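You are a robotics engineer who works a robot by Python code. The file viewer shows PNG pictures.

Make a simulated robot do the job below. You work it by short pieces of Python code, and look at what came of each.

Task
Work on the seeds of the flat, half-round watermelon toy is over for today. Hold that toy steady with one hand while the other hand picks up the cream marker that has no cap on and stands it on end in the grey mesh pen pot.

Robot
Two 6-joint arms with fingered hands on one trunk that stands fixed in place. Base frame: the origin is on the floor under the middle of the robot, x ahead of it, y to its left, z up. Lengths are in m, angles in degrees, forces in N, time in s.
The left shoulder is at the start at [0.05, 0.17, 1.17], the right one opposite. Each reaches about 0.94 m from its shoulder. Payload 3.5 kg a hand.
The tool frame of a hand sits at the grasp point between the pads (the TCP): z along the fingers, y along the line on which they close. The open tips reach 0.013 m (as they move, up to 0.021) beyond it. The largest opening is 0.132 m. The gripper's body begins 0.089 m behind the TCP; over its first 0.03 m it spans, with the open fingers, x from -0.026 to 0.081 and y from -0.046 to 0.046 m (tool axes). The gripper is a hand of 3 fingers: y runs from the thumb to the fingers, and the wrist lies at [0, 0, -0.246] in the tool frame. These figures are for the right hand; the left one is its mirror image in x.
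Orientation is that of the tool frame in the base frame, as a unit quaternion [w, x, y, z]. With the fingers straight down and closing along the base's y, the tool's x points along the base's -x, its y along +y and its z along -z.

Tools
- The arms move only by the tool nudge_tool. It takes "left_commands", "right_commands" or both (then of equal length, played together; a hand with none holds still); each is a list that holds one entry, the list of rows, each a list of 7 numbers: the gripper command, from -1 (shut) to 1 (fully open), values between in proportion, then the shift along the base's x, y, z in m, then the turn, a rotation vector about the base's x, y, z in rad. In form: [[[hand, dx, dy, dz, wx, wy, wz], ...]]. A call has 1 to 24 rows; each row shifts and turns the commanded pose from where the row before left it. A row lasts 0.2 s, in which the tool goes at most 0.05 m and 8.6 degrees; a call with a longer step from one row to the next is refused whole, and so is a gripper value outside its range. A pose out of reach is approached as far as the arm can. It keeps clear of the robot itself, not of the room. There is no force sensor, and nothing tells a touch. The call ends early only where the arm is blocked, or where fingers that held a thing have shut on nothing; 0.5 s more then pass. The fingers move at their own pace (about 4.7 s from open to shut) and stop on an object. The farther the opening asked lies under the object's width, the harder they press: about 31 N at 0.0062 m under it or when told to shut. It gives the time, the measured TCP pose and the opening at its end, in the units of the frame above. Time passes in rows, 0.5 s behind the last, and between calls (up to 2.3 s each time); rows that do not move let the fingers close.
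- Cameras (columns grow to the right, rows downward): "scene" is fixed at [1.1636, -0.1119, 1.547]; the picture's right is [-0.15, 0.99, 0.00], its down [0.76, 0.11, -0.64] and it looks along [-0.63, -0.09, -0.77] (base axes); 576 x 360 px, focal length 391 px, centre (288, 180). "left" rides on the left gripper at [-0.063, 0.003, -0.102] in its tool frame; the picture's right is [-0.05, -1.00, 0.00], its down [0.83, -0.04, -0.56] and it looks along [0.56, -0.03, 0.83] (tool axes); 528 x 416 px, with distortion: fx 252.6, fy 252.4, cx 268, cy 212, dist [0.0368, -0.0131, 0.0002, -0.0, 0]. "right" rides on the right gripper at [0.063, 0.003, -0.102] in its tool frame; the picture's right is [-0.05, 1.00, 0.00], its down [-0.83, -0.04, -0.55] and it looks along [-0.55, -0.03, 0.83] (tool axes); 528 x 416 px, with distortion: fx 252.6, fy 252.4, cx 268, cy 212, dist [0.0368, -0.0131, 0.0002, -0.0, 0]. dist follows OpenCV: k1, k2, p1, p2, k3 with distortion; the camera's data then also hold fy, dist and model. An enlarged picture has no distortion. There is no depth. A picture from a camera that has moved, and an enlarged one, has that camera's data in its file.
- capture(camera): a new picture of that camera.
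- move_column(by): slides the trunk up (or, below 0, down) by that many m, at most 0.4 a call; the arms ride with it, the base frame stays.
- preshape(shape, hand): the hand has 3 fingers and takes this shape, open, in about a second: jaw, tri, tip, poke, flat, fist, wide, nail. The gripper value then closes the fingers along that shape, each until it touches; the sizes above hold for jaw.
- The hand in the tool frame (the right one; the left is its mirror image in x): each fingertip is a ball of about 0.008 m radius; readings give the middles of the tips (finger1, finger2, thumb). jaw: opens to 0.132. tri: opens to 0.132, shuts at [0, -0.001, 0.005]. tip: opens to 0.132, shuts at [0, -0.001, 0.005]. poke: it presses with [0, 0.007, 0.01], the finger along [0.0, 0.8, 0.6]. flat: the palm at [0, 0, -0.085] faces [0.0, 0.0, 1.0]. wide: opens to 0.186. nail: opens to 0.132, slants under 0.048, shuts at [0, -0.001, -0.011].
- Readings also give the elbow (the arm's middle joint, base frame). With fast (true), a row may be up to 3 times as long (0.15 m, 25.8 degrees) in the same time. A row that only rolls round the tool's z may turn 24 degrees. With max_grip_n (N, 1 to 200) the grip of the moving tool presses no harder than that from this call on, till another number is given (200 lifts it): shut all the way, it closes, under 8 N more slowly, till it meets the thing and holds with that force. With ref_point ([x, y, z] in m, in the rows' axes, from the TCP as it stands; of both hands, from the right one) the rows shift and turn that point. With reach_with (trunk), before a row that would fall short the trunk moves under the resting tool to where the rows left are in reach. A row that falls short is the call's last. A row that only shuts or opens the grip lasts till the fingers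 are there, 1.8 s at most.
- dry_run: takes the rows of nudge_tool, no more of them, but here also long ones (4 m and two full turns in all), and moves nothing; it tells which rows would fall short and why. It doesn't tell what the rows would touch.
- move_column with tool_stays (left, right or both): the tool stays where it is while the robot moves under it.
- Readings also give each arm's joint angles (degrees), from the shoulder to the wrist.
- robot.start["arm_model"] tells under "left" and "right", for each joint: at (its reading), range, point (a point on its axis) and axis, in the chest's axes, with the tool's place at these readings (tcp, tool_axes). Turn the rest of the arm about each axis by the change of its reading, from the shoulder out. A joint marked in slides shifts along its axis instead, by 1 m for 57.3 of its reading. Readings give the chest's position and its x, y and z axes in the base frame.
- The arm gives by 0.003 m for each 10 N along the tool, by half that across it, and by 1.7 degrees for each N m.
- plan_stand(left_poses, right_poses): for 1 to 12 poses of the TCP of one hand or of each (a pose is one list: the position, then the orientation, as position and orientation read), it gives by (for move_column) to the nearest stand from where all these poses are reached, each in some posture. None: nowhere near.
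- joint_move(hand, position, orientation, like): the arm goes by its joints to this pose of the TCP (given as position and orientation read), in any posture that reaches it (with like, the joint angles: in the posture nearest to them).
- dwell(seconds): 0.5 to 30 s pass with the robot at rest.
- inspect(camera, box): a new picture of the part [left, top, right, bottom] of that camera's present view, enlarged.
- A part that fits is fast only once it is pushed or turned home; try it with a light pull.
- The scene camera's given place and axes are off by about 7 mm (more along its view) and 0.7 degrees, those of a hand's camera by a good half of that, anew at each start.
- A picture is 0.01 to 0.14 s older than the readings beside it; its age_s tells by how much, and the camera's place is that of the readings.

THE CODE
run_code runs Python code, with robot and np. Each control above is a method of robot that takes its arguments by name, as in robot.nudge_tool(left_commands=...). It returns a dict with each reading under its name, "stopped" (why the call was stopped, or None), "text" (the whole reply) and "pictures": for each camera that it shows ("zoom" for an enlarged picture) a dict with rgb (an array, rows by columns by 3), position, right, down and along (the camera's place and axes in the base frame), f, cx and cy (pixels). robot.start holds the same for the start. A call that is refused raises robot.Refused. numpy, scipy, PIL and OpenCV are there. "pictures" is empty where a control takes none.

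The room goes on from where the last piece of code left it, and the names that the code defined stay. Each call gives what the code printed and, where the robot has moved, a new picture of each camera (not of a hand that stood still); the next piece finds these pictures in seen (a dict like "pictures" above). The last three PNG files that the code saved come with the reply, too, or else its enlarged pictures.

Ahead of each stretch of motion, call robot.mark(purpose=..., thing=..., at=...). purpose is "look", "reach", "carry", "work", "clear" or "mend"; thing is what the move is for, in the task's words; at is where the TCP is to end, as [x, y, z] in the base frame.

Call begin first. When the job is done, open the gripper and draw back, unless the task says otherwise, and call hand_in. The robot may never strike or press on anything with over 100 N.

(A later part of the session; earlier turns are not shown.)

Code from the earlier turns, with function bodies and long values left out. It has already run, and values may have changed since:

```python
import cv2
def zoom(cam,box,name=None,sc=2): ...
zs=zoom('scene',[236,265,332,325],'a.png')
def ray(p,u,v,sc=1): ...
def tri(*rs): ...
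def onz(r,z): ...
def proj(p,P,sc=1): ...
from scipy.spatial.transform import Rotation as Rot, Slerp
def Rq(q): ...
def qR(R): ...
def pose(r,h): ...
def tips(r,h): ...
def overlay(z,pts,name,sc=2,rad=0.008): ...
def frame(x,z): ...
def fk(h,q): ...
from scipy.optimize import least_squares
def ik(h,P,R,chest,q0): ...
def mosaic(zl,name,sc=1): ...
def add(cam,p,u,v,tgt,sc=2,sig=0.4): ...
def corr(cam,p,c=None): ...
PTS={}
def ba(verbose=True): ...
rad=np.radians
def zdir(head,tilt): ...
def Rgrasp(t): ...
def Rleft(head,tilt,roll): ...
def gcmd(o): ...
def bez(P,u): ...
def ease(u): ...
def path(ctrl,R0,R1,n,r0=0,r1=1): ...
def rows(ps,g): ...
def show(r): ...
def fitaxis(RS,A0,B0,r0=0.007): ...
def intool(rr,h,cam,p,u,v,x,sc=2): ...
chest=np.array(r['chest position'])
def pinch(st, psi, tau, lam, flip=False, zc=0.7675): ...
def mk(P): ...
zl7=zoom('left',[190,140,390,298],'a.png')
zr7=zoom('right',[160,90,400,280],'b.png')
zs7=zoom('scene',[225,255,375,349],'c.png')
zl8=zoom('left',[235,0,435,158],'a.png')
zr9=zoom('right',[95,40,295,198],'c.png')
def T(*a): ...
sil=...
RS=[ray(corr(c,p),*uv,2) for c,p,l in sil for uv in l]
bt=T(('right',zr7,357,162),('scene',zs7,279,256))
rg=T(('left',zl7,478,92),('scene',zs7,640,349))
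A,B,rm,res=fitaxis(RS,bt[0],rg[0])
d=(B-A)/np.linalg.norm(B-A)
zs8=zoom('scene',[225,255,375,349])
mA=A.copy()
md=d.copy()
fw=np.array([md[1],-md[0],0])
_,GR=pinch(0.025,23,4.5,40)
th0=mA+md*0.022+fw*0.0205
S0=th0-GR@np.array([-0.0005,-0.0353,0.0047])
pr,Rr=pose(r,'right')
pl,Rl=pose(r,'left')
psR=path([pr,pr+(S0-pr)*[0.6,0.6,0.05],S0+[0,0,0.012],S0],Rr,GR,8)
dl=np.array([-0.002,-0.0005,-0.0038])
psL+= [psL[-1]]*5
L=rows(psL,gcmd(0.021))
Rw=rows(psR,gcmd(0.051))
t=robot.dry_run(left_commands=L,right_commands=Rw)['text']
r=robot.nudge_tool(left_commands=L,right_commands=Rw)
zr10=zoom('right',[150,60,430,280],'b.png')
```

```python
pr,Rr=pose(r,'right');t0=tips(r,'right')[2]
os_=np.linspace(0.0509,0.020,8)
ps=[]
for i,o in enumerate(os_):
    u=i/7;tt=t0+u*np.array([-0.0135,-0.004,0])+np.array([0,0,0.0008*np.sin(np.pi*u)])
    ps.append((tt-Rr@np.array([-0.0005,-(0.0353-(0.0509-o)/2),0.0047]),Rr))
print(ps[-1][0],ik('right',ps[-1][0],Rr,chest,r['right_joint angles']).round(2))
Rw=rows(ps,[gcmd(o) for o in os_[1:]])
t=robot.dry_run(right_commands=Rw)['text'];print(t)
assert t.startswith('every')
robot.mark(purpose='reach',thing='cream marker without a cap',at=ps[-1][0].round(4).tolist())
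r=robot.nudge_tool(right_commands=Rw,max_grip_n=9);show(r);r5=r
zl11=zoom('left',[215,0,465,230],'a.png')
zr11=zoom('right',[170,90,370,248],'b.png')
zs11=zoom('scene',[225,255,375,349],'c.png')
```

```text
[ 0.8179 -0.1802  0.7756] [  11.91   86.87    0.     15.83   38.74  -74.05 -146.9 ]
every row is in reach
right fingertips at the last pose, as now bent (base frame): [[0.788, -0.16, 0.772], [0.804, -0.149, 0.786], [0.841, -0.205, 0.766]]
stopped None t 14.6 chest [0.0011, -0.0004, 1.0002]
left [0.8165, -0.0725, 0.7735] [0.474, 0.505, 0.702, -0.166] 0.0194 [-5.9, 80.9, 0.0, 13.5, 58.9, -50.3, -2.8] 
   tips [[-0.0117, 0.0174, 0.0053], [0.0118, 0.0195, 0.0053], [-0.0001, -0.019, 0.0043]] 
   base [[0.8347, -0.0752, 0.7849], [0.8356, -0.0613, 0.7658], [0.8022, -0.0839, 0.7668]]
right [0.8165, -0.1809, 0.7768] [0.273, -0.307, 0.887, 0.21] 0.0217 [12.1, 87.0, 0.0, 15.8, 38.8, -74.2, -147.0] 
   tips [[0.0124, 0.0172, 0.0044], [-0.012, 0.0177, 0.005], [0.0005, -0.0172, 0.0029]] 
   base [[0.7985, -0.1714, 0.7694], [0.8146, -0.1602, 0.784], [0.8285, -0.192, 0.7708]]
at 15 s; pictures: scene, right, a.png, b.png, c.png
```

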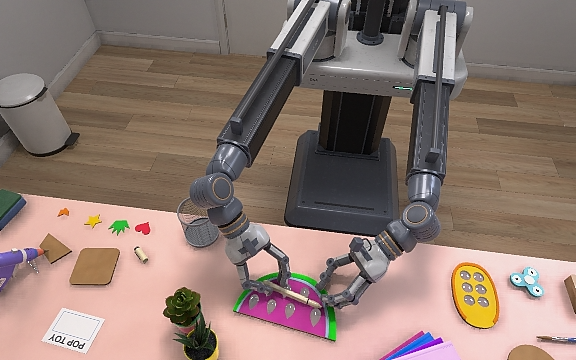

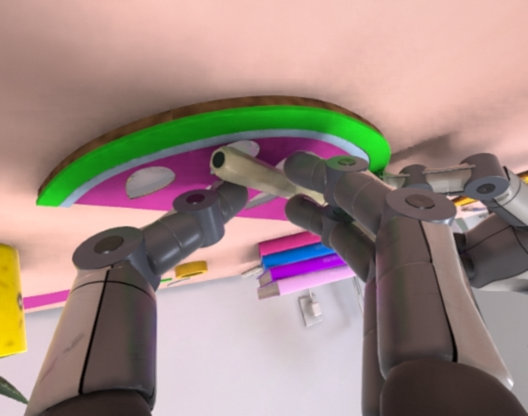

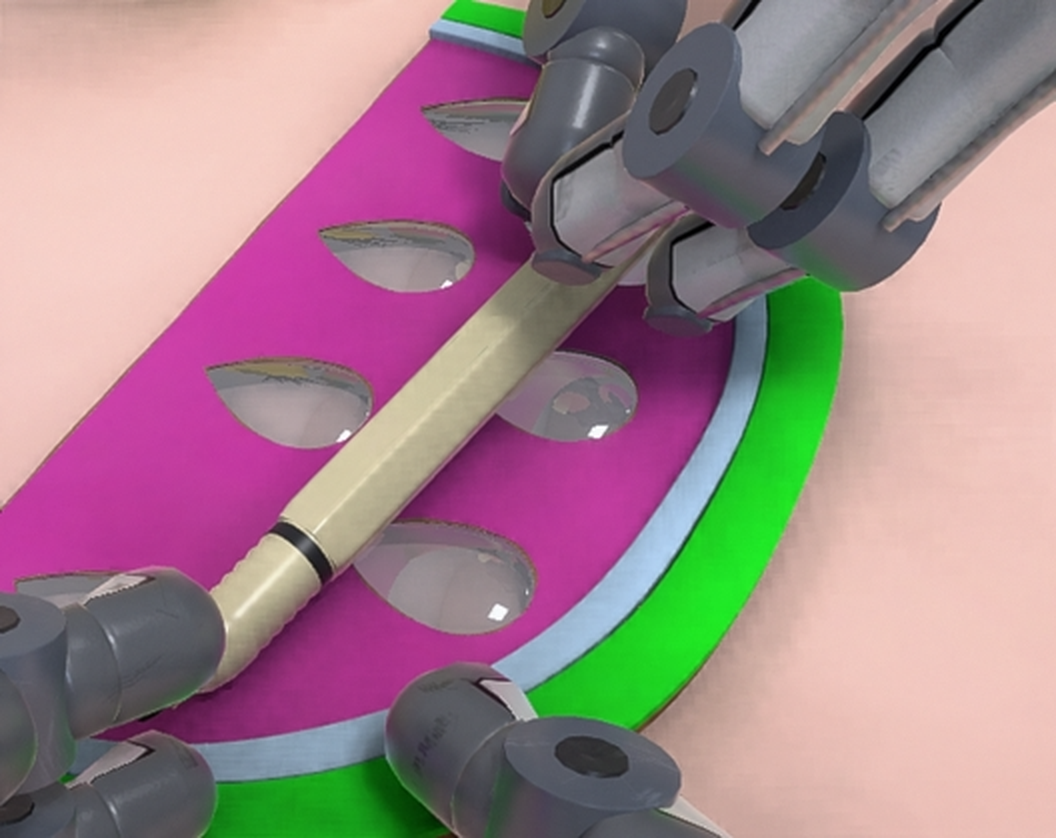

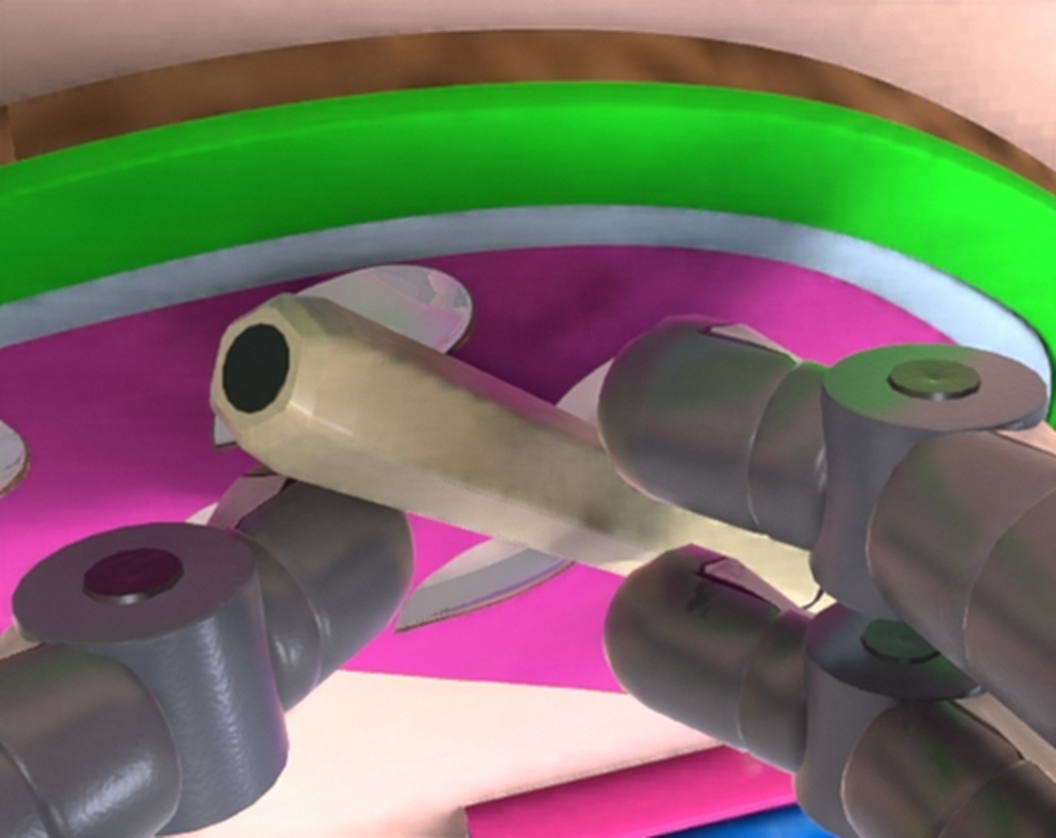

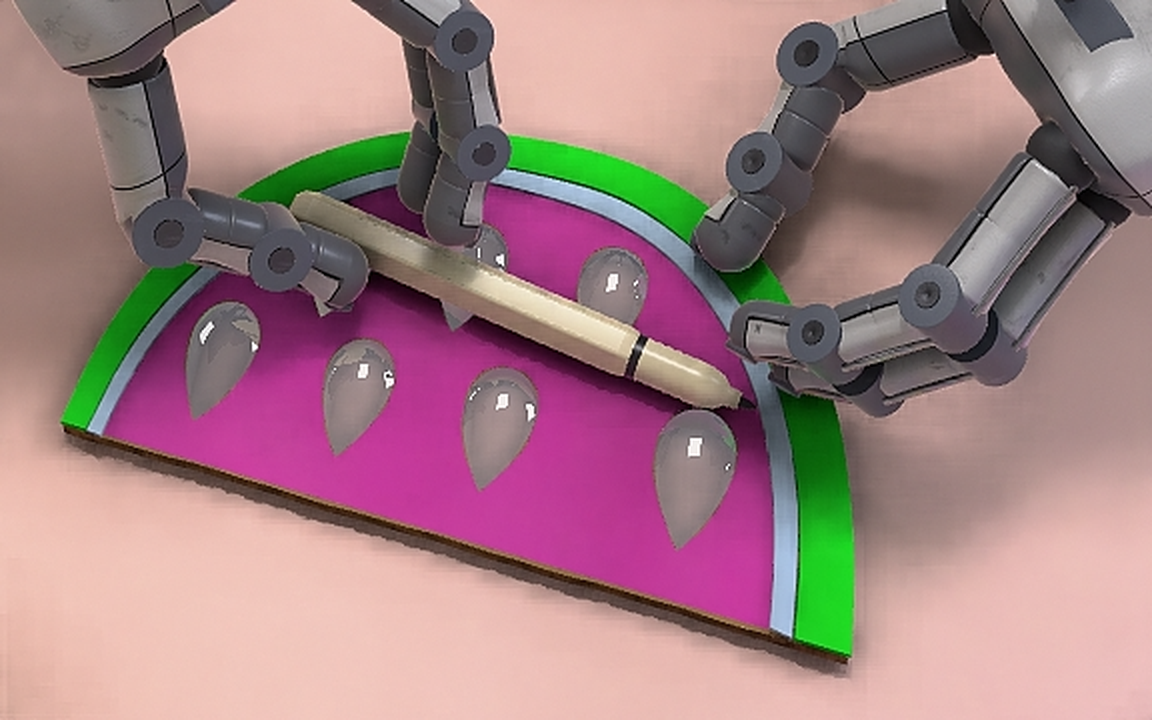

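```python
def shiftfit(cam,p,obs):
    q=corr(cam,p)
    def f(x):
        w=dict(q);w['position']=q['position']+x
        return np.r_[np.concatenate([proj(w,PTS[n],2)-uv for n,uv in obs.items()])/3,x/0.0015]
    return least_squares(f,np.zeros(3),x_scale=.001).x
print('cam shift r4',shiftfit('right',zr10,dict(s3=(295,541),s4=(478,566),gR=(551,606))))
sh=shiftfit('right',zr11,dict(s3=(395,632),u1=(214,448)));print('cam shift r5',sh)
sil=[('right',zr11,[(400,333),(500,381),(590,426),(330,487),(450,526),(610,572)]),
     ('left',zl11,[(520,270),(400,392),(295,502),(600,290),(480,420),(350,557)]),
     ('scene',zs11,[(325,194),(520,276),(620,320),(390,271),(500,320),(610,368)])]
RS=[ray(corr(c,p),*uv,2) for c,p,l in sil for uv in l]
bt=T(('right',zr11,256,368),('scene',zs11,298,206));print('butt',bt)
rg=T(('left',zl11,298,557),('scene',zs11,635,358));print('ring',rg)
A,B,rm,res=fitaxis(RS,bt[0],rg[0]);print(A,B,rm,res)
md=(B-A)/np.linalg.norm(B-A);mA=A;mh=np.degrees(np.arctan2(md[1],md[0]));fw=np.array([md[1],-md[0],0]);print(mh,[mk(t) for t in tips(r,'right')])
print('A',T(('right',zr11,693,410),('scene',zs11,426,196)),'B',T(('right',zr11,690,628),('scene',zs11,452,218)),'thumb',T(('scene',zs11,337,275),('left',zl11,548,168)))
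zl12=zoom('left',[320,10,410,81],'a.png')
zs12=zoom('scene',[240,265,320,315],'b.png')
```

```text
cam shift r4 [-0.002   0.0017  0.0006]
cam shift r5 [-0.0006  0.0021 -0.0008]
butt (array([ 0.8093, -0.207 ,  0.7654]), [0.0014, 0.0014])
ring (array([ 0.837 , -0.1066,  0.7618]), [0.0003, 0.0003])
[ 0.809  -0.2068  0.767 ] [ 0.8363 -0.1063  0.7633] 0.006345744010182081 [ 0.7  0.5  0.   0.1  0.6  0.8 -0.6 -0.4 -0.6 -0.6 -0.2 -0.3 -0.3  0.2
 -0.1 -0.2  0.1  0.2]
74.80032293935044 [array([ 0.0313, -0.0194,  0.7694]), array([ 0.0458, -0.0068,  0.784 ]), array([0.0193, 0.015 , 0.7708])]
A (array([ 0.801 , -0.1699,  0.768 ]), [0.0005, 0.0005]) B (array([ 0.8143, -0.161 ,  0.7832]), [0.0004, 0.0004]) thumb (array([ 0.8294, -0.1905,  0.7693]), [0.0006, 0.0006])
at 15 s; pictures: a.png, b.png
```

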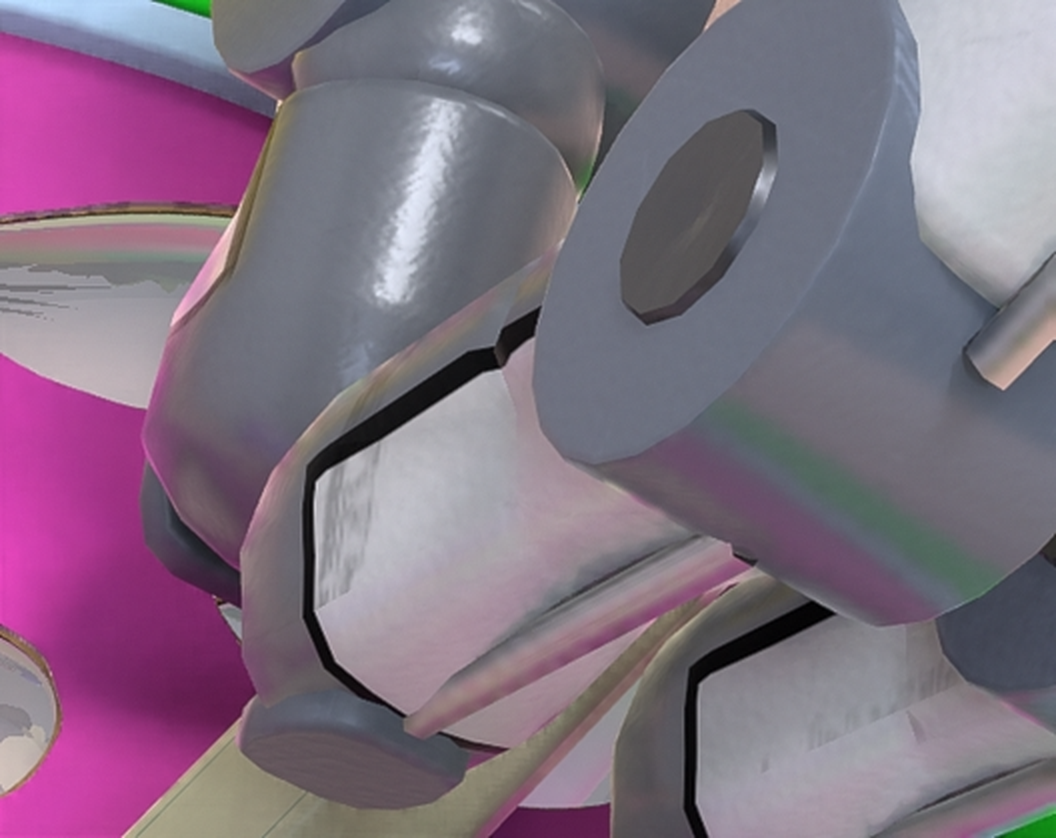

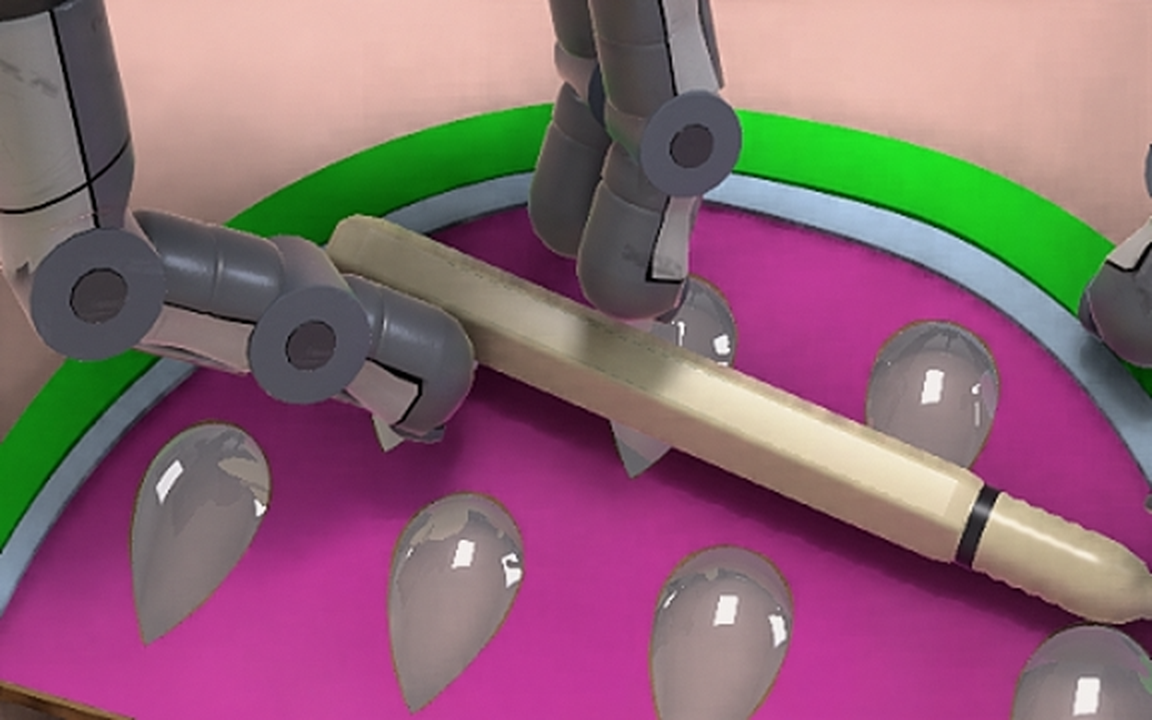

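```python
pr,Rr=pose(r,'right')
robot.mark(purpose='reach',thing='cream marker without a cap',at=(pr+[0,-0.002,-0.002]).round(4).tolist())
r=robot.nudge_tool(right_commands=[[[gcmd(0.020),0,-0.001,-0.0018,0,0,0],[-1,0,-0.001,-0.0003,0,0,0],[-1,0,0,0,0,0,0]]],max_grip_n=9);show(r);r6=r;print(r['text'][:300])
zl13=zoom('left',[215,0,465,230],'a.png')
zr13=zoom('right',[170,90,370,248],'b.png')
zs13=zoom('scene',[225,255,375,349],'c.png')
```

```text
stopped None t 15.7 chest [0.0009, -0.0004, 1.0003]
left [0.8165, -0.073, 0.7731] [0.474, 0.506, 0.701, -0.166] 0.022 [-6.0, 80.9, 0.0, 13.5, 58.9, -50.2, -2.9] 
   tips [[-0.0117, 0.0174, 0.0053], [0.0118, 0.0195, 0.0053], [-0.0001, -0.019, 0.0043]] 
   base [[0.8347, -0.0757, 0.7845], [0.8356, -0.0618, 0.7655], [0.8022, -0.0843, 0.7664]]
right [0.8159, -0.1846, 0.7754] [0.273, -0.308, 0.887, 0.211] 0.0059 [12.3, 87.0, 0.0, 15.8, 38.9, -74.3, -147.1] 
   tips [[0.0121, 0.0115, 0.0077], [-0.0128, 0.0112, 0.0054], [0.0008, -0.0131, 0.0038]] 
   base [[0.803, -0.1773, 0.7645], [0.8189, -0.1681, 0.7814], [0.8254, -0.1923, 0.7693]]
clock: 15.7
left_position: [0.8165, -0.073, 0.7731]
left_orientation: [0.474, 0.506, 0.701, -0.166]
left_opening: 0.022
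left_shape: jaw
left_fingertips: [[-0.0117, 0.0174, 0.0053], [0.0118, 0.0195, 0.0053], [-0.0001, -0.019, 0.0043]]
left_joint angles: [-6.0, 80.9, 0.0, 13.5, 58.9, -50.2, -2.9]
left
at 16 s; pictures: scene, right, a.png, b.png, c.png
```

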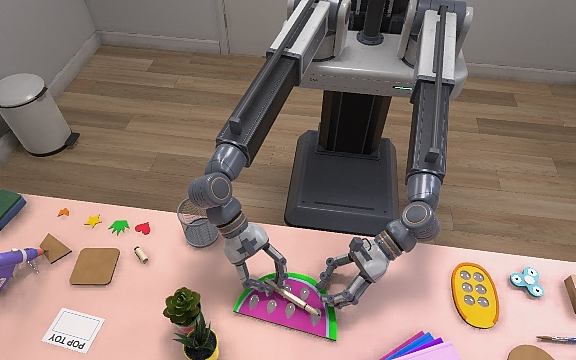

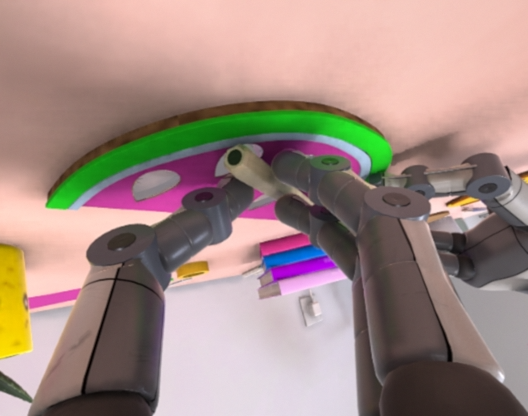

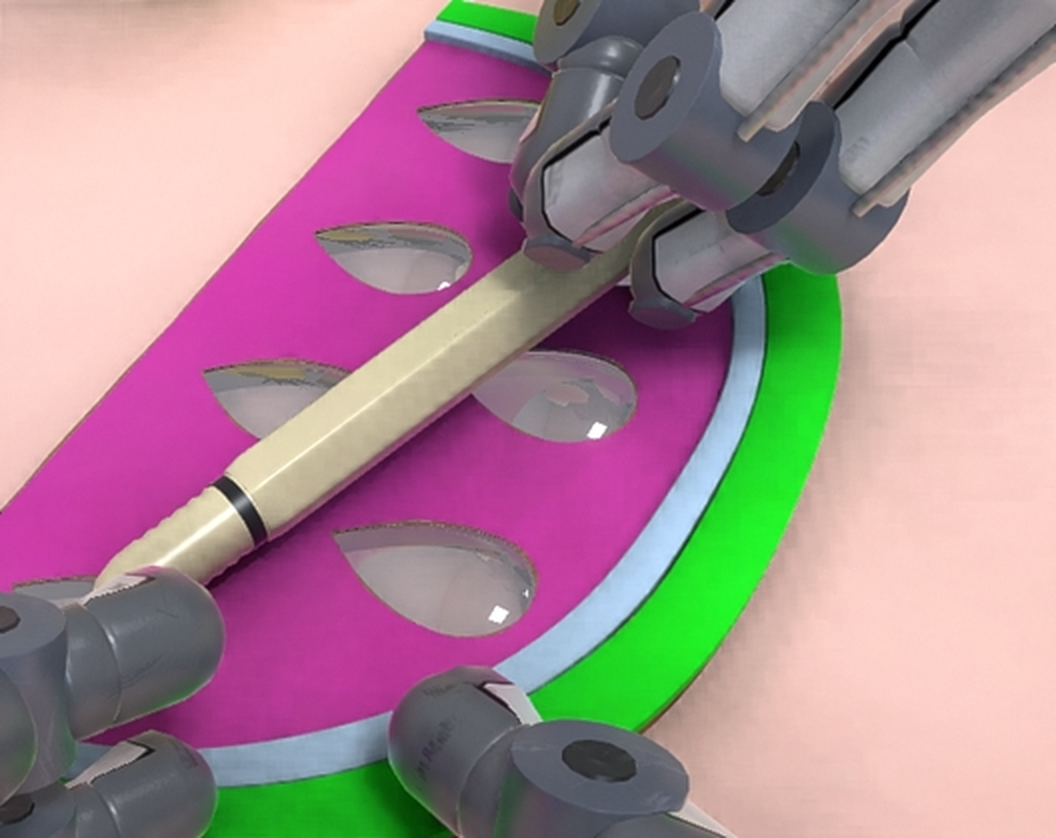

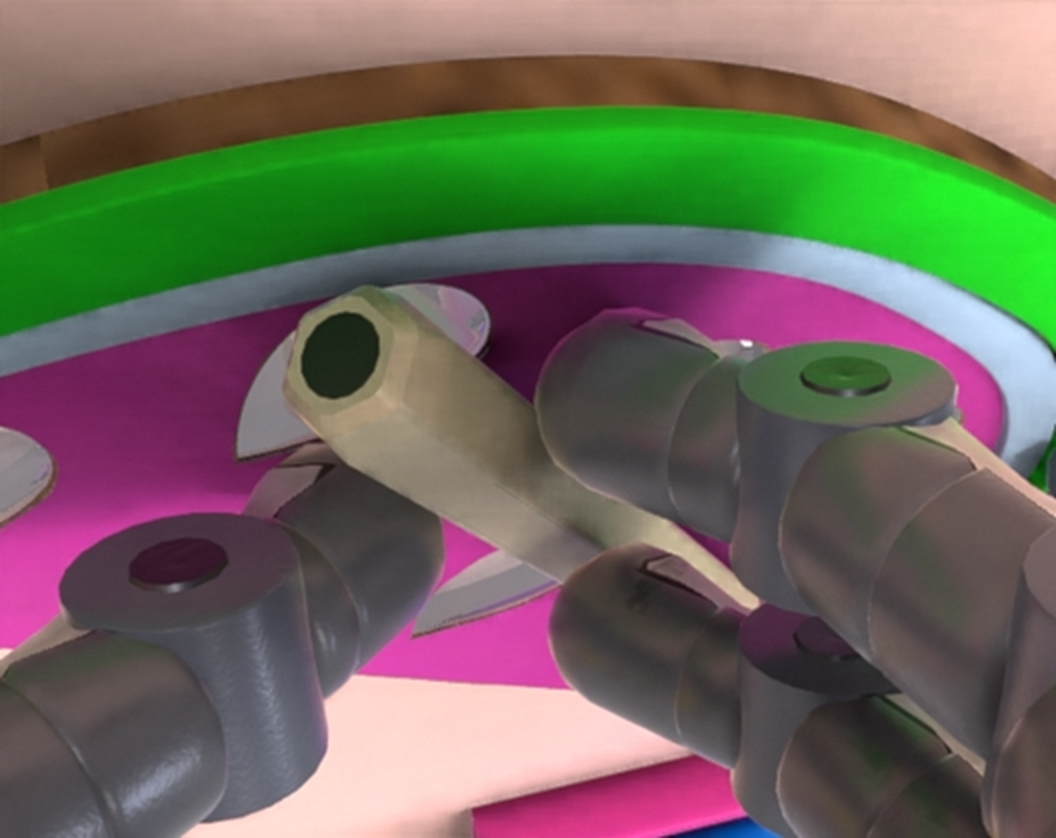

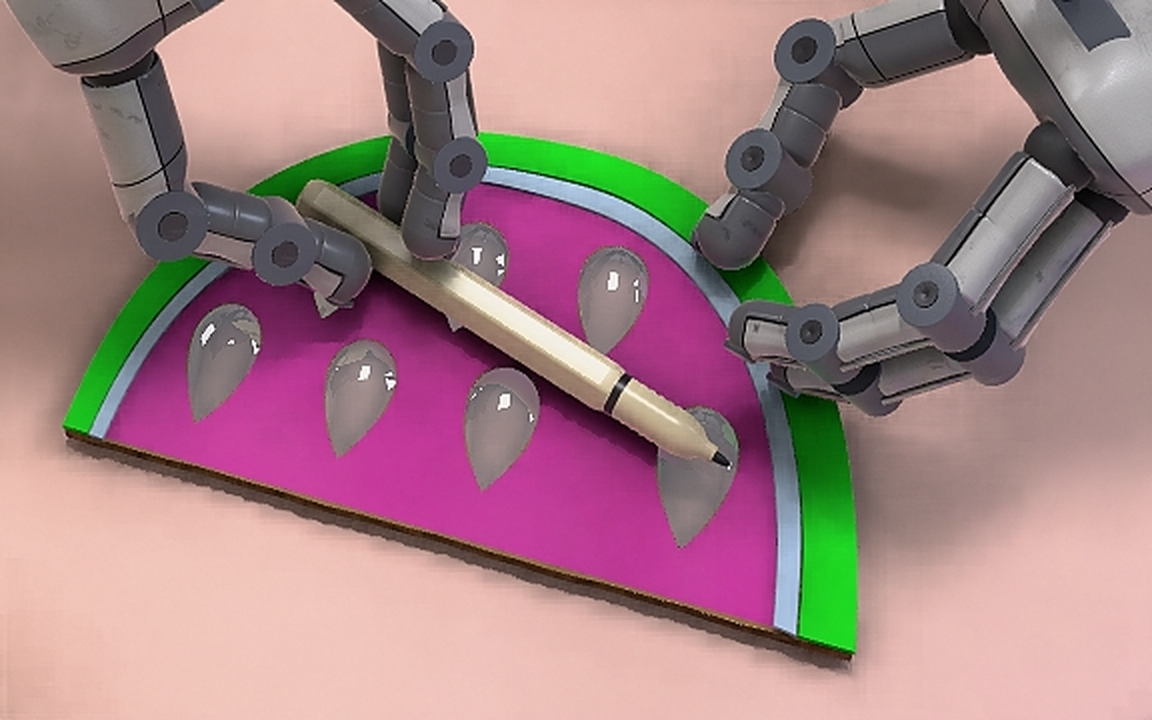

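```python
pr,Rr=pose(r,'right')
e=pr+np.array([-0.012,-0.012,0.05])
robot.mark(purpose='carry',thing='cream marker without a cap',at=e.round(4).tolist())
ps=path([pr,pr+[0,0,0.025],e],Rr,Rr,8)
r=robot.nudge_tool(right_commands=rows(ps,-1));show(r);r7=r
zl14=zoom('left',[130,0,430,230],'a.png')
zr14=zoom('right',[170,90,370,248],'b.png')
zs14=zoom('scene',[225,240,375,334],'c.png')
```

```text
stopped stopped in row 6 (right hand): the held thing left the tool; the commanded pose is now the measured one t 17.7 chest [0.0014, -0.0004, 1.0001]
left [0.8173, -0.0721, 0.7752] [0.475, 0.503, 0.702, -0.168] 0.0228 [-5.8, 81.0, 0.0, 13.5, 58.9, -50.4, -2.7] 
   tips [[-0.0117, 0.0174, 0.0053], [0.0118, 0.0195, 0.0053], [0.0004, -0.0218, 0.0033]] 
   base [[0.8355, -0.0747, 0.7866], [0.8363, -0.0609, 0.7674], [0.8, -0.0838, 0.768]]
right [0.8091, -0.1911, 0.815] [0.273, -0.307, 0.887, 0.21] 0.0 [13.0, 90.3, 0.0, 15.4, 38.5, -77.3, -145.6] 
   tips [[0.0117, 0.0039, 0.0056], [-0.0121, 0.0047, 0.0043], [-0.0002, -0.0044, 0.0037]] 
   base [[0.8008, -0.1903, 0.8044], [0.8155, -0.1802, 0.8201], [0.8134, -0.1922, 0.8114]]
at 20 s; pictures: scene, right, a.png, b.png, c.png
```

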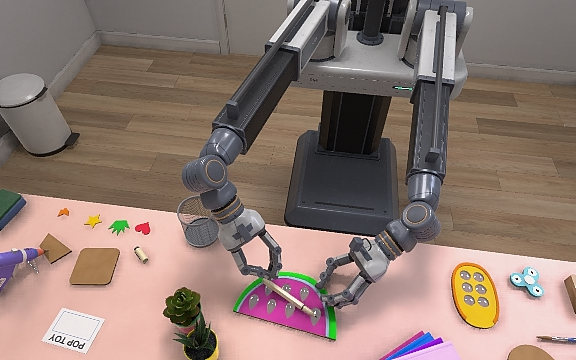

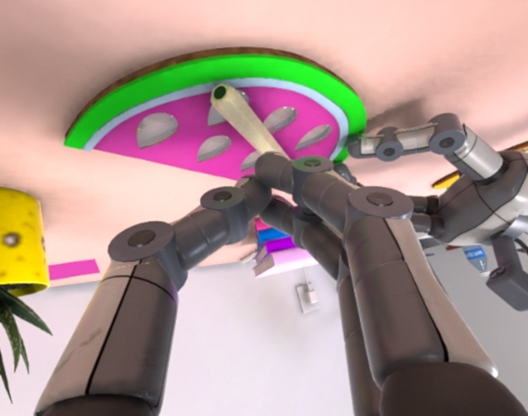

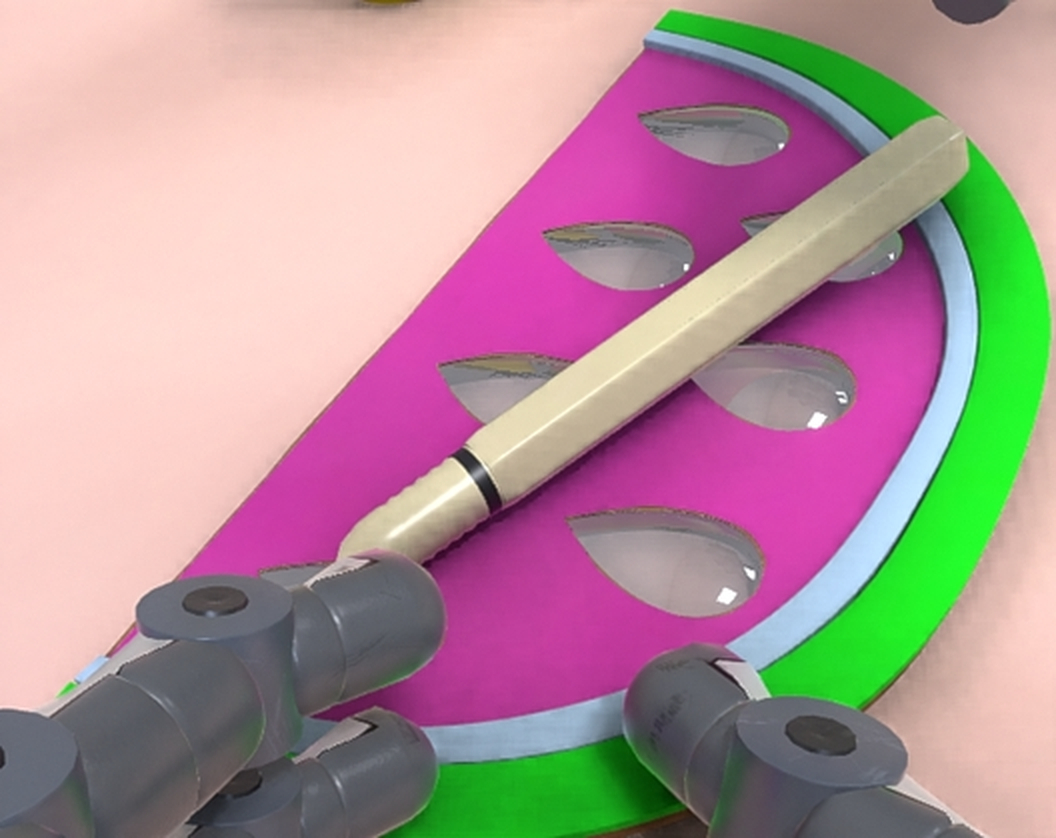

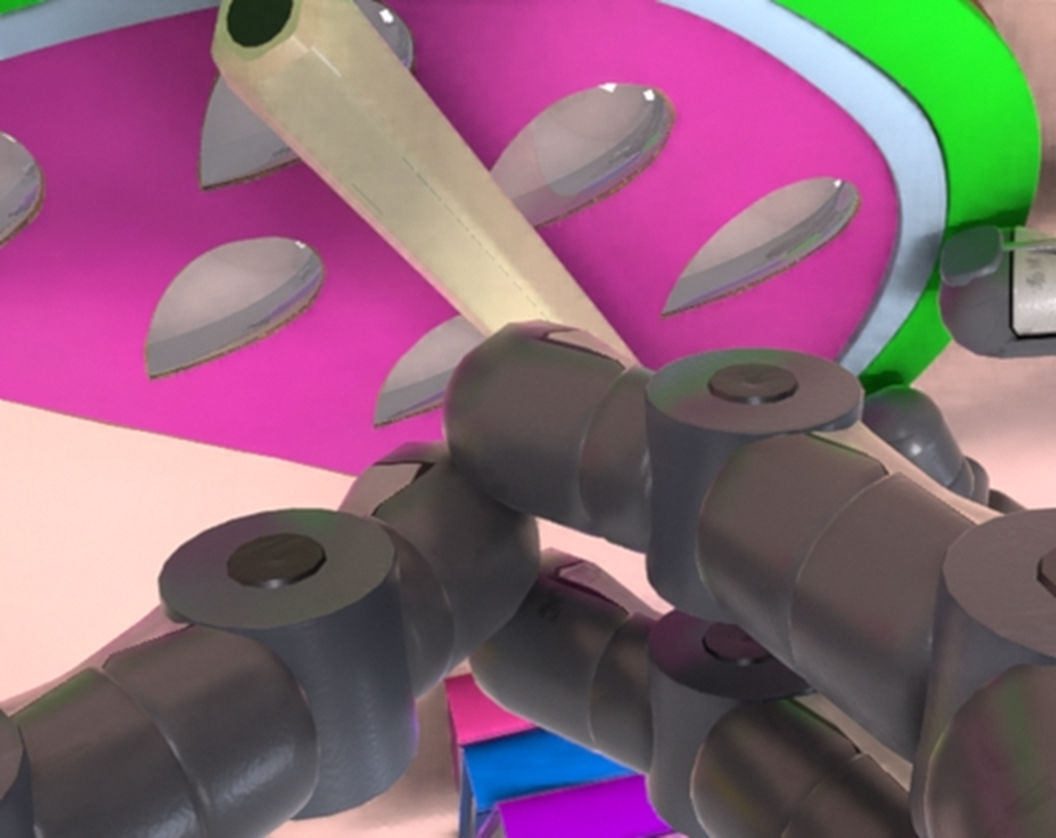

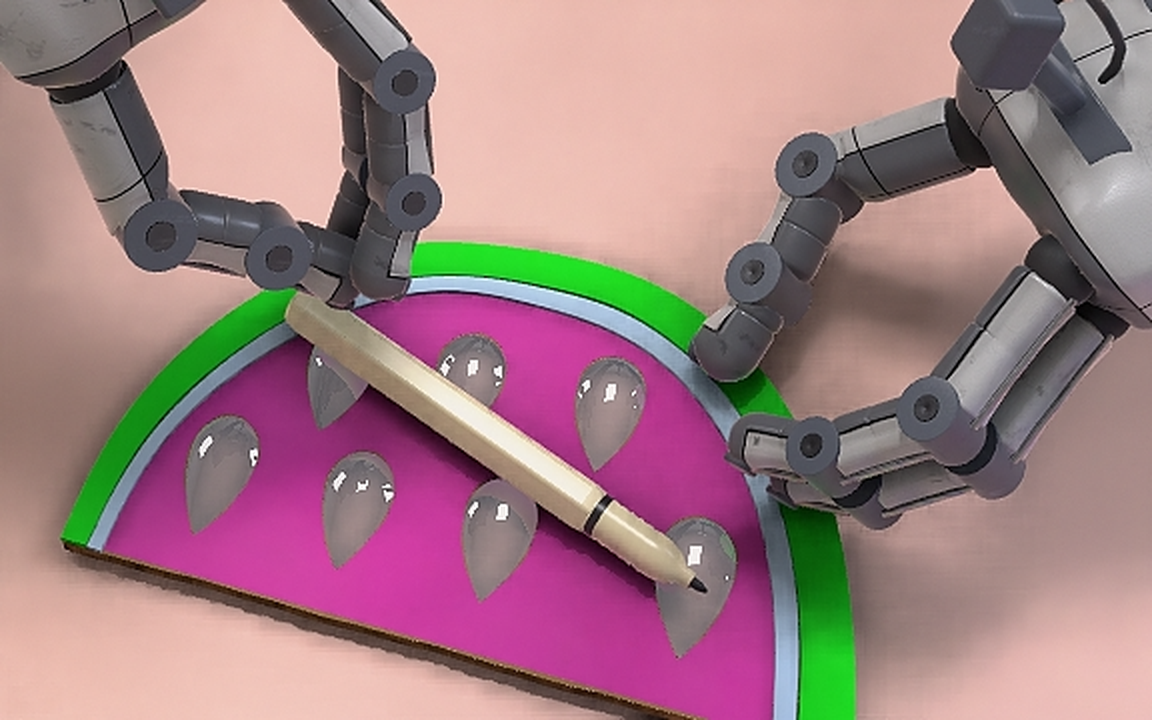

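```python
sh=shiftfit('right',zr14,dict(s2=(149,380),s3=(374,428),u1=(201,191),u3=(662,317)));print('cam shift',sh)
print('left shift',shiftfit('left',zl14,dict(s1=(637,116),s2=(540,234),s3=(436,365),u3=(565,517))))
z_=dict(zr14);z_['position']=zr14['position']+sh
sil=[('right',z_,[(420,88),(520,212),(620,338),(240,97),(350,203),(480,328)]),
     ('left',zl14,[(890,141),(700,275),(490,424),(935,207),(700,372),(520,495)]),
     ('scene',zs14,[(370,330),(480,402),(595,481),(310,337),(450,434),(570,519)])]
RS=[ray(corr(c,p),*uv,2) for c,p,l in sil for uv in l]
bt=T(('right',z_,260,12),('scene',zs14,294,305));print('butt',bt)
rg=T(('left',zl14,474,482),('scene',zs14,598,514));print('ring',rg)
A,B,rm,res=fitaxis(RS,bt[0],rg[0]);print(A,B,rm,res)
md=B-A;md[2]=0;md/=np.linalg.norm(md);mA=A;mh=np.degrees(np.arctan2(md[1],md[0]));fw=np.array([md[1],-md[0],0]);print(mh)
edge=np.array([onz(ray(corr('scene',zs),*uv,2),0.757) for uv in [(50,368),(130,283),(200,218),(280,160),(370,118),(470,92),(560,84),(680,95),(800,122),(900,166)]]);print(edge[:,:2])
pr,Rr=pose(r,'right');print('marker dir in tool',Rr.T@md)
for w in (0.012,0.0135,0.0215):
    print(w,[mk(mA+Rr@np.array(t)) -[0,0,mA[2]] for t in ([0.012,w-.0005,0.005],[-0.012,w-.0005,0.005],[0,-w-.0005,0.004])])
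```

```text
cam shift [ 0.0016  0.0013 -0.0005]
left shift [0.0004 0.0002 0.0008]
butt (array([ 0.8034, -0.2077,  0.7645]), [0.0002, 0.0002])
ring (array([ 0.8505, -0.1147,  0.7618]), [0.0003, 0.0003])
[ 0.8029 -0.2074  0.7645] [ 0.85   -0.1145  0.7626] 0.006292043745186702 [-0.  -0.  -0.2  0.6  0.6  0.6  0.1  0.  -0.2  1.   0.7 -0.1 -0.8 -0.1
 -0.2 -0.8 -0.7 -0.3]
63.14700622412132
[[ 0.8431 -0.2508]
 [ 0.8253 -0.2401]
 [ 0.8112 -0.2302]
 [ 0.7978 -0.2179]
 [ 0.7871 -0.2031]
 [ 0.7792 -0.1856]
 [ 0.7752 -0.1694]
 [ 0.7741 -0.147 ]
 [ 0.7762 -0.1243]
 [ 0.7822 -0.105 ]]
marker dir in tool [-0.6829  0.3473  0.6427]
0.012 [array([-0.001 , -0.0149, -0.0088]), array([ 0.0154, -0.0054,  0.0059]), array([-0.0018,  0.0117, -0.0056])]
0.0135 [array([-0.0005, -0.0163, -0.0085]), array([ 0.0159, -0.0068,  0.0062]), array([-0.0023,  0.0131, -0.0059])]
0.0215 [array([ 0.0023, -0.0236, -0.0068]), array([ 0.0187, -0.0141,  0.0079]), array([-0.0051,  0.0204, -0.0075])]
at 20 s; pictures: none, as the robot has not moved
```

```python
pr,Rr=pose(r,'right');pl,Rl=pose(r,'left')
R1=Rot.from_rotvec(md*rad(2)).as_matrix()@Rr
P1=mA+md*0.0275+fw*0.001;P1[2]=0.7765
print([mk(P1+R1@np.array(t)) for t in ([0.012,.021,0.005],[0,-.022,0.004],[0.012,.0115,0.005],[0,-.0125,0.004])],ik('right',P1,R1,chest,r['right_joint angles']).round(1))
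ps=path([pr,pr+(P1-pr)*[.7,.7,.05],P1+[0,0,0.025],P1],Rr,R1,10)
Rw=rows(ps,gcmd(0.026))
L=[[[gcmd(0.021),0,0,-0.0017,0,0,0]]*2+[[gcmd(0.021),0,0,0,0,0,0]]*8]
t=robot.dry_run(left_commands=L,right_commands=Rw)['text'];print(t)
assert t.startswith('every')
robot.mark(purpose='mend',thing='cream marker without a cap, which slipped back onto the toy',at=P1.round(4).tolist())
r=robot.nudge_tool(left_commands=L,right_commands=Rw);show(r);r8=r;print(P1)
zr15=zoom('right',[170,90,370,248],'a.png')
zs15=zoom('scene',[225,240,375,334],'b.png')
```

```text
[array([ 0.0298, -0.0228,  0.7705]), array([0.0224, 0.0211, 0.7682]), array([ 0.0265, -0.0142,  0.7682]), array([0.0257, 0.0125, 0.7705])] [  12.3   87.     0.    16.1   39.   -75.8 -145.9]
right hand would fall short: row 9 (row 9: joint 3 at its end (1 is at the shoulder); short by 0.006 m and 0.0 degrees; no clear posture reaches the last pose from here; it does with the tool turned by [0.0, -12.0, -9.0] degrees about the base axes; with reach_with the robot looks for a place from which the rows are in reach)
left fingertips at the last pose, as now bent (base frame): [[0.835, -0.075, 0.783], [0.835, -0.061, 0.763], [0.802, -0.083, 0.764]]
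right fingertips at the last pose, as now bent (base frame): [[0.807, -0.183, 0.766], [0.823, -0.173, 0.78], [0.821, -0.185, 0.772]]
Traceback (most recent call last):
  File "code27", line 10, in <module>
    assert t.startswith('every')
           ~~~~~~~~~~~~^^^^^^^^^
AssertionError
at 22 s; pictures: scene
```

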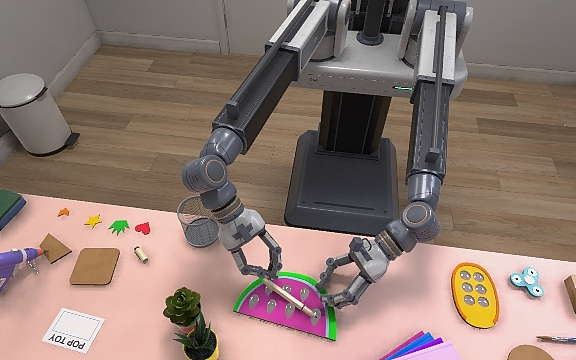

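```python
z=zoom('scene',[225,240,375,334])
df=np.abs(cv2.GaussianBlur(z['rgb'].astype(np.float32),(0,0),1.5)-cv2.GaussianBlur(zs14['rgb'].astype(np.float32),(0,0),1.5)).max(2);print(df.max(),(df>40).sum(),np.unravel_index(df.argmax(),df.shape))
assert (df>40).sum()<60
R1=Rot.from_rotvec([0,0,rad(-3)]).as_matrix()@Rr
P1=mA+md*0.0275+fw*0.001;P1[2]=0.7760
print([mk(P1+R1@np.array(t)) for t in ([0.012,.021,0.005],[0,-.022,0.004],[0.012,.0115,0.005],[0,-.0125,0.004])],ik('right',P1,R1,chest,r['right_joint angles']).round(1))
ps=path([pr,pr+(P1-pr)*[.7,.7,.05],P1+[0,0,0.025],P1],Rr,R1,10)
Rw=rows(ps,gcmd(0.026))
t=robot.dry_run(left_commands=L,right_commands=Rw)['text'];print(t)
assert t.startswith('every')
robot.mark(purpose='mend',thing='cream marker without a cap, which slipped back onto the toy',at=P1.round(4).tolist())
r=robot.nudge_tool(left_commands=L,right_commands=Rw);show(r);r8=r;print(P1)
zr15=zoom('right',[170,90,370,248],'a.png')
zs15=zoom('scene',[225,240,375,334],'b.png')
```

```text
64.62119 538 (np.int64(253), np.int64(304))
Traceback (most recent call last):
  File "code28", line 4, in <module>
    assert (df>40).sum()<60
           ^^^^^^^^^^^^^^^^
AssertionError
at 24 s; pictures: 096_zoom.png
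```

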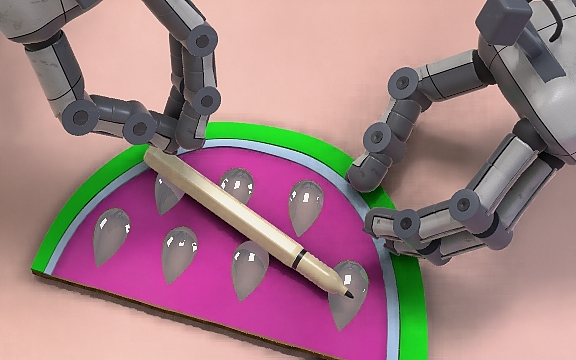

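```python
z=zoom('scene',[225,240,375,334])
def cream(p):
    a=p['rgb'].astype(float);m=(a[...,0]>120)&(a[...,1]>0.84*a[...,0])&(a[...,2]<0.86*a[...,0])&(a[...,1]<a[...,0]);m[:130]=0;m[:,380:]=0;m[:,120:135]=0
    n,l,st,c=cv2.connectedComponentsWithStats(cv2.morphologyEx(m.astype(np.uint8),cv2.MORPH_CLOSE,np.ones((7,7))));i=1+st[1:,4].argmax();return c[i],st[i]
c0,c1=cream(zs14),cream(z);print(c0,c1)
assert np.linalg.norm(c0[0]-c1[0])<5
R1=Rot.from_rotvec([0,0,rad(-3)]).as_matrix()@Rr
P1=mA+md*0.0275+fw*0.001;P1[2]=0.7760
print([mk(P1+R1@np.array(t)) for t in ([0.012,.021,0.005],[0,-.022,0.004],[0.012,.0115,0.005],[0,-.0125,0.004])],ik('right',P1,R1,chest,r['right_joint angles']).round(1))
ps=path([pr,pr+(P1-pr)*[.7,.7,.05],P1+[0,0,0.025],P1],Rr,R1,10)
Rw=rows(ps,gcmd(0.026))
t=robot.dry_run(left_commands=L,right_commands=Rw)['text'];print(t)
assert t.startswith('every')
robot.mark(purpose='mend',thing='cream marker without a cap, which slipped back onto the toy',at=P1.round(4).tolist())
r=robot.nudge_tool(left_commands=L,right_commands=Rw);show(r);r8=r;print(P1)
zr15=zoom('right',[170,90,370,248],'a.png')
zs15=zoom('scene',[225,240,375,334],'b.png')
```

```text
(array([236.9373, 213.8842]), array([ 143,  146,  205,  149, 4112], dtype=int32)) (array([236.8845, 213.9566]), array([ 145,  143,  205,  153, 4059], dtype=int32))
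[array([ 0.031 , -0.0225,  0.7691]), array([0.0214, 0.0211, 0.7684]), array([ 0.0273, -0.0139,  0.7672]), array([0.0251, 0.0126, 0.7704])] [  11.9   86.8    0.    15.3   38.3  -72.1 -144.4]
every row is in reach
left fingertips at the last pose, as now bent (base frame): [[0.835, -0.075, 0.783], [0.835, -0.061, 0.763], [0.801, -0.084, 0.764]]
right fingertips at the last pose, as now bent (base frame): [[0.807, -0.183, 0.765], [0.824, -0.173, 0.78], [0.821, -0.185, 0.771]]
stopped None t 28.6 chest [0.001, -0.0005, 1.0002]
left [0.8159, -0.0723, 0.7742] [0.475, 0.504, 0.701, -0.17] 0.0209 [-5.8, 80.8, 0.0, 13.5, 59.3, -50.4, -2.9] 
   tips [[-0.0117, 0.0174, 0.0053], [0.0118, 0.0195, 0.0053], [0.0001, -0.0191, 0.0046]] 
   base [[0.8341, -0.0749, 0.7856], [0.835, -0.0612, 0.7664], [0.8016, -0.0838, 0.7673]]
right [0.8155, -0.1843, 0.7744] [0.276, -0.283, 0.896, 0.205] 0.0274 [12.0, 87.0, 0.0, 15.3, 38.3, -72.4, -144.2] 
   tips [[0.0121, 0.0211, 0.0054], [-0.0119, 0.0202, 0.0051], [0.0002, -0.0222, 0.004]] 
   base [[0.7961, -0.1703, 0.7673], [0.8131, -0.1617, 0.782], [0.8306, -0.1991, 0.7665]]
[ 0.8162 -0.1834  0.776 ]
at 29 s; pictures: scene, right, a.png, b.png
```

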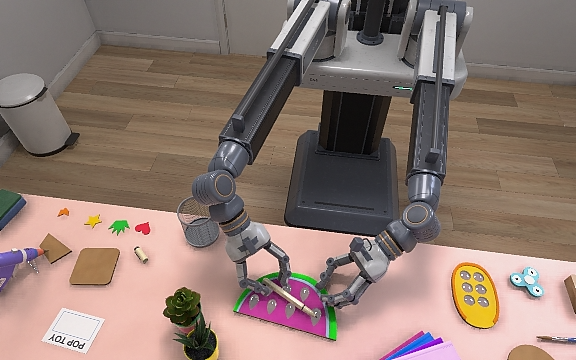

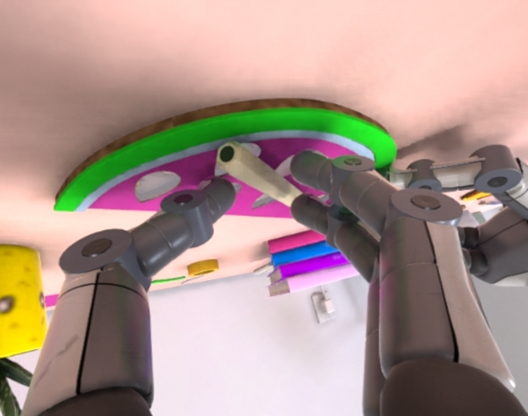

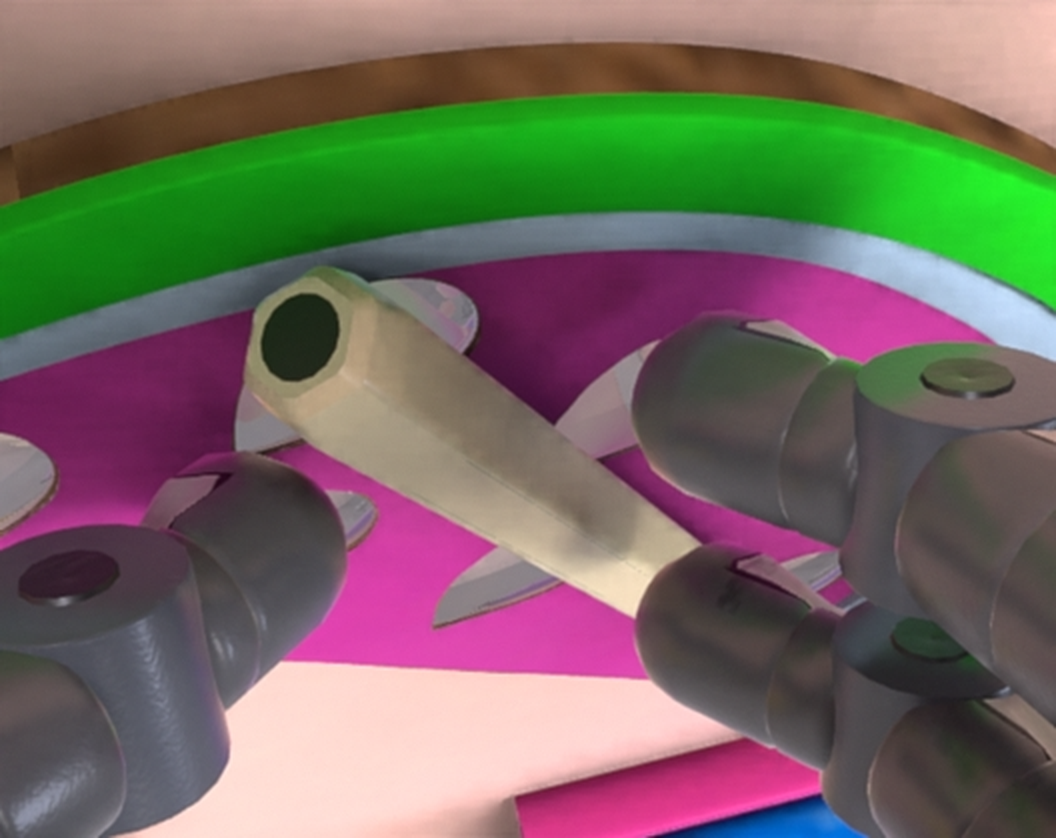

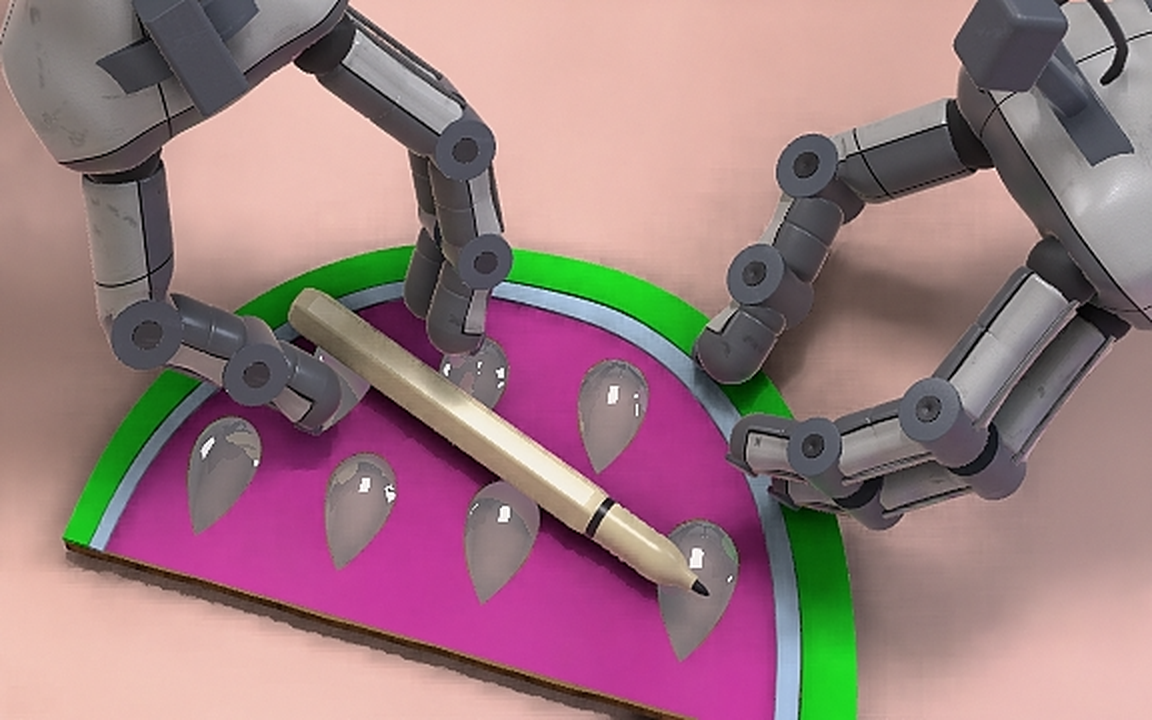

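```python
robot.mark(purpose='mend',thing='cream marker without a cap',at=r['right_position'])
r=robot.nudge_tool(right_commands=[[[-1,0,0,0,0,0,0]]],max_grip_n=4);show(r);r9=r
zr16=zoom('right',[170,90,370,248],'a.png')
zs16=zoom('scene',[225,240,375,334],'b.png')
```

```text
stopped None t 31.0 chest [0.0008, -0.0005, 1.0003]
left [0.8159, -0.0723, 0.7742] [0.475, 0.503, 0.701, -0.169] 0.021 [-5.8, 80.8, 0.0, 13.5, 59.3, -50.4, -2.9] 
   tips [[-0.0117, 0.0174, 0.0053], [0.0118, 0.0195, 0.0053], [0.0001, -0.0191, 0.0046]] 
   base [[0.8341, -0.0749, 0.7856], [0.8349, -0.0612, 0.7664], [0.8016, -0.0839, 0.7673]]
right [0.8156, -0.1845, 0.7749] [0.276, -0.283, 0.896, 0.204] 0.002 [12.0, 87.0, 0.0, 15.3, 38.3, -72.4, -144.2] 
   tips [[0.0117, 0.0096, 0.006], [-0.0119, 0.0059, 0.004], [0.0003, -0.0113, 0.0034]] 
   base [[0.8039, -0.1787, 0.7652], [0.8216, -0.1733, 0.7803], [0.8237, -0.1914, 0.7698]]
at 31 s; pictures: scene, right, a.png, b.png
```

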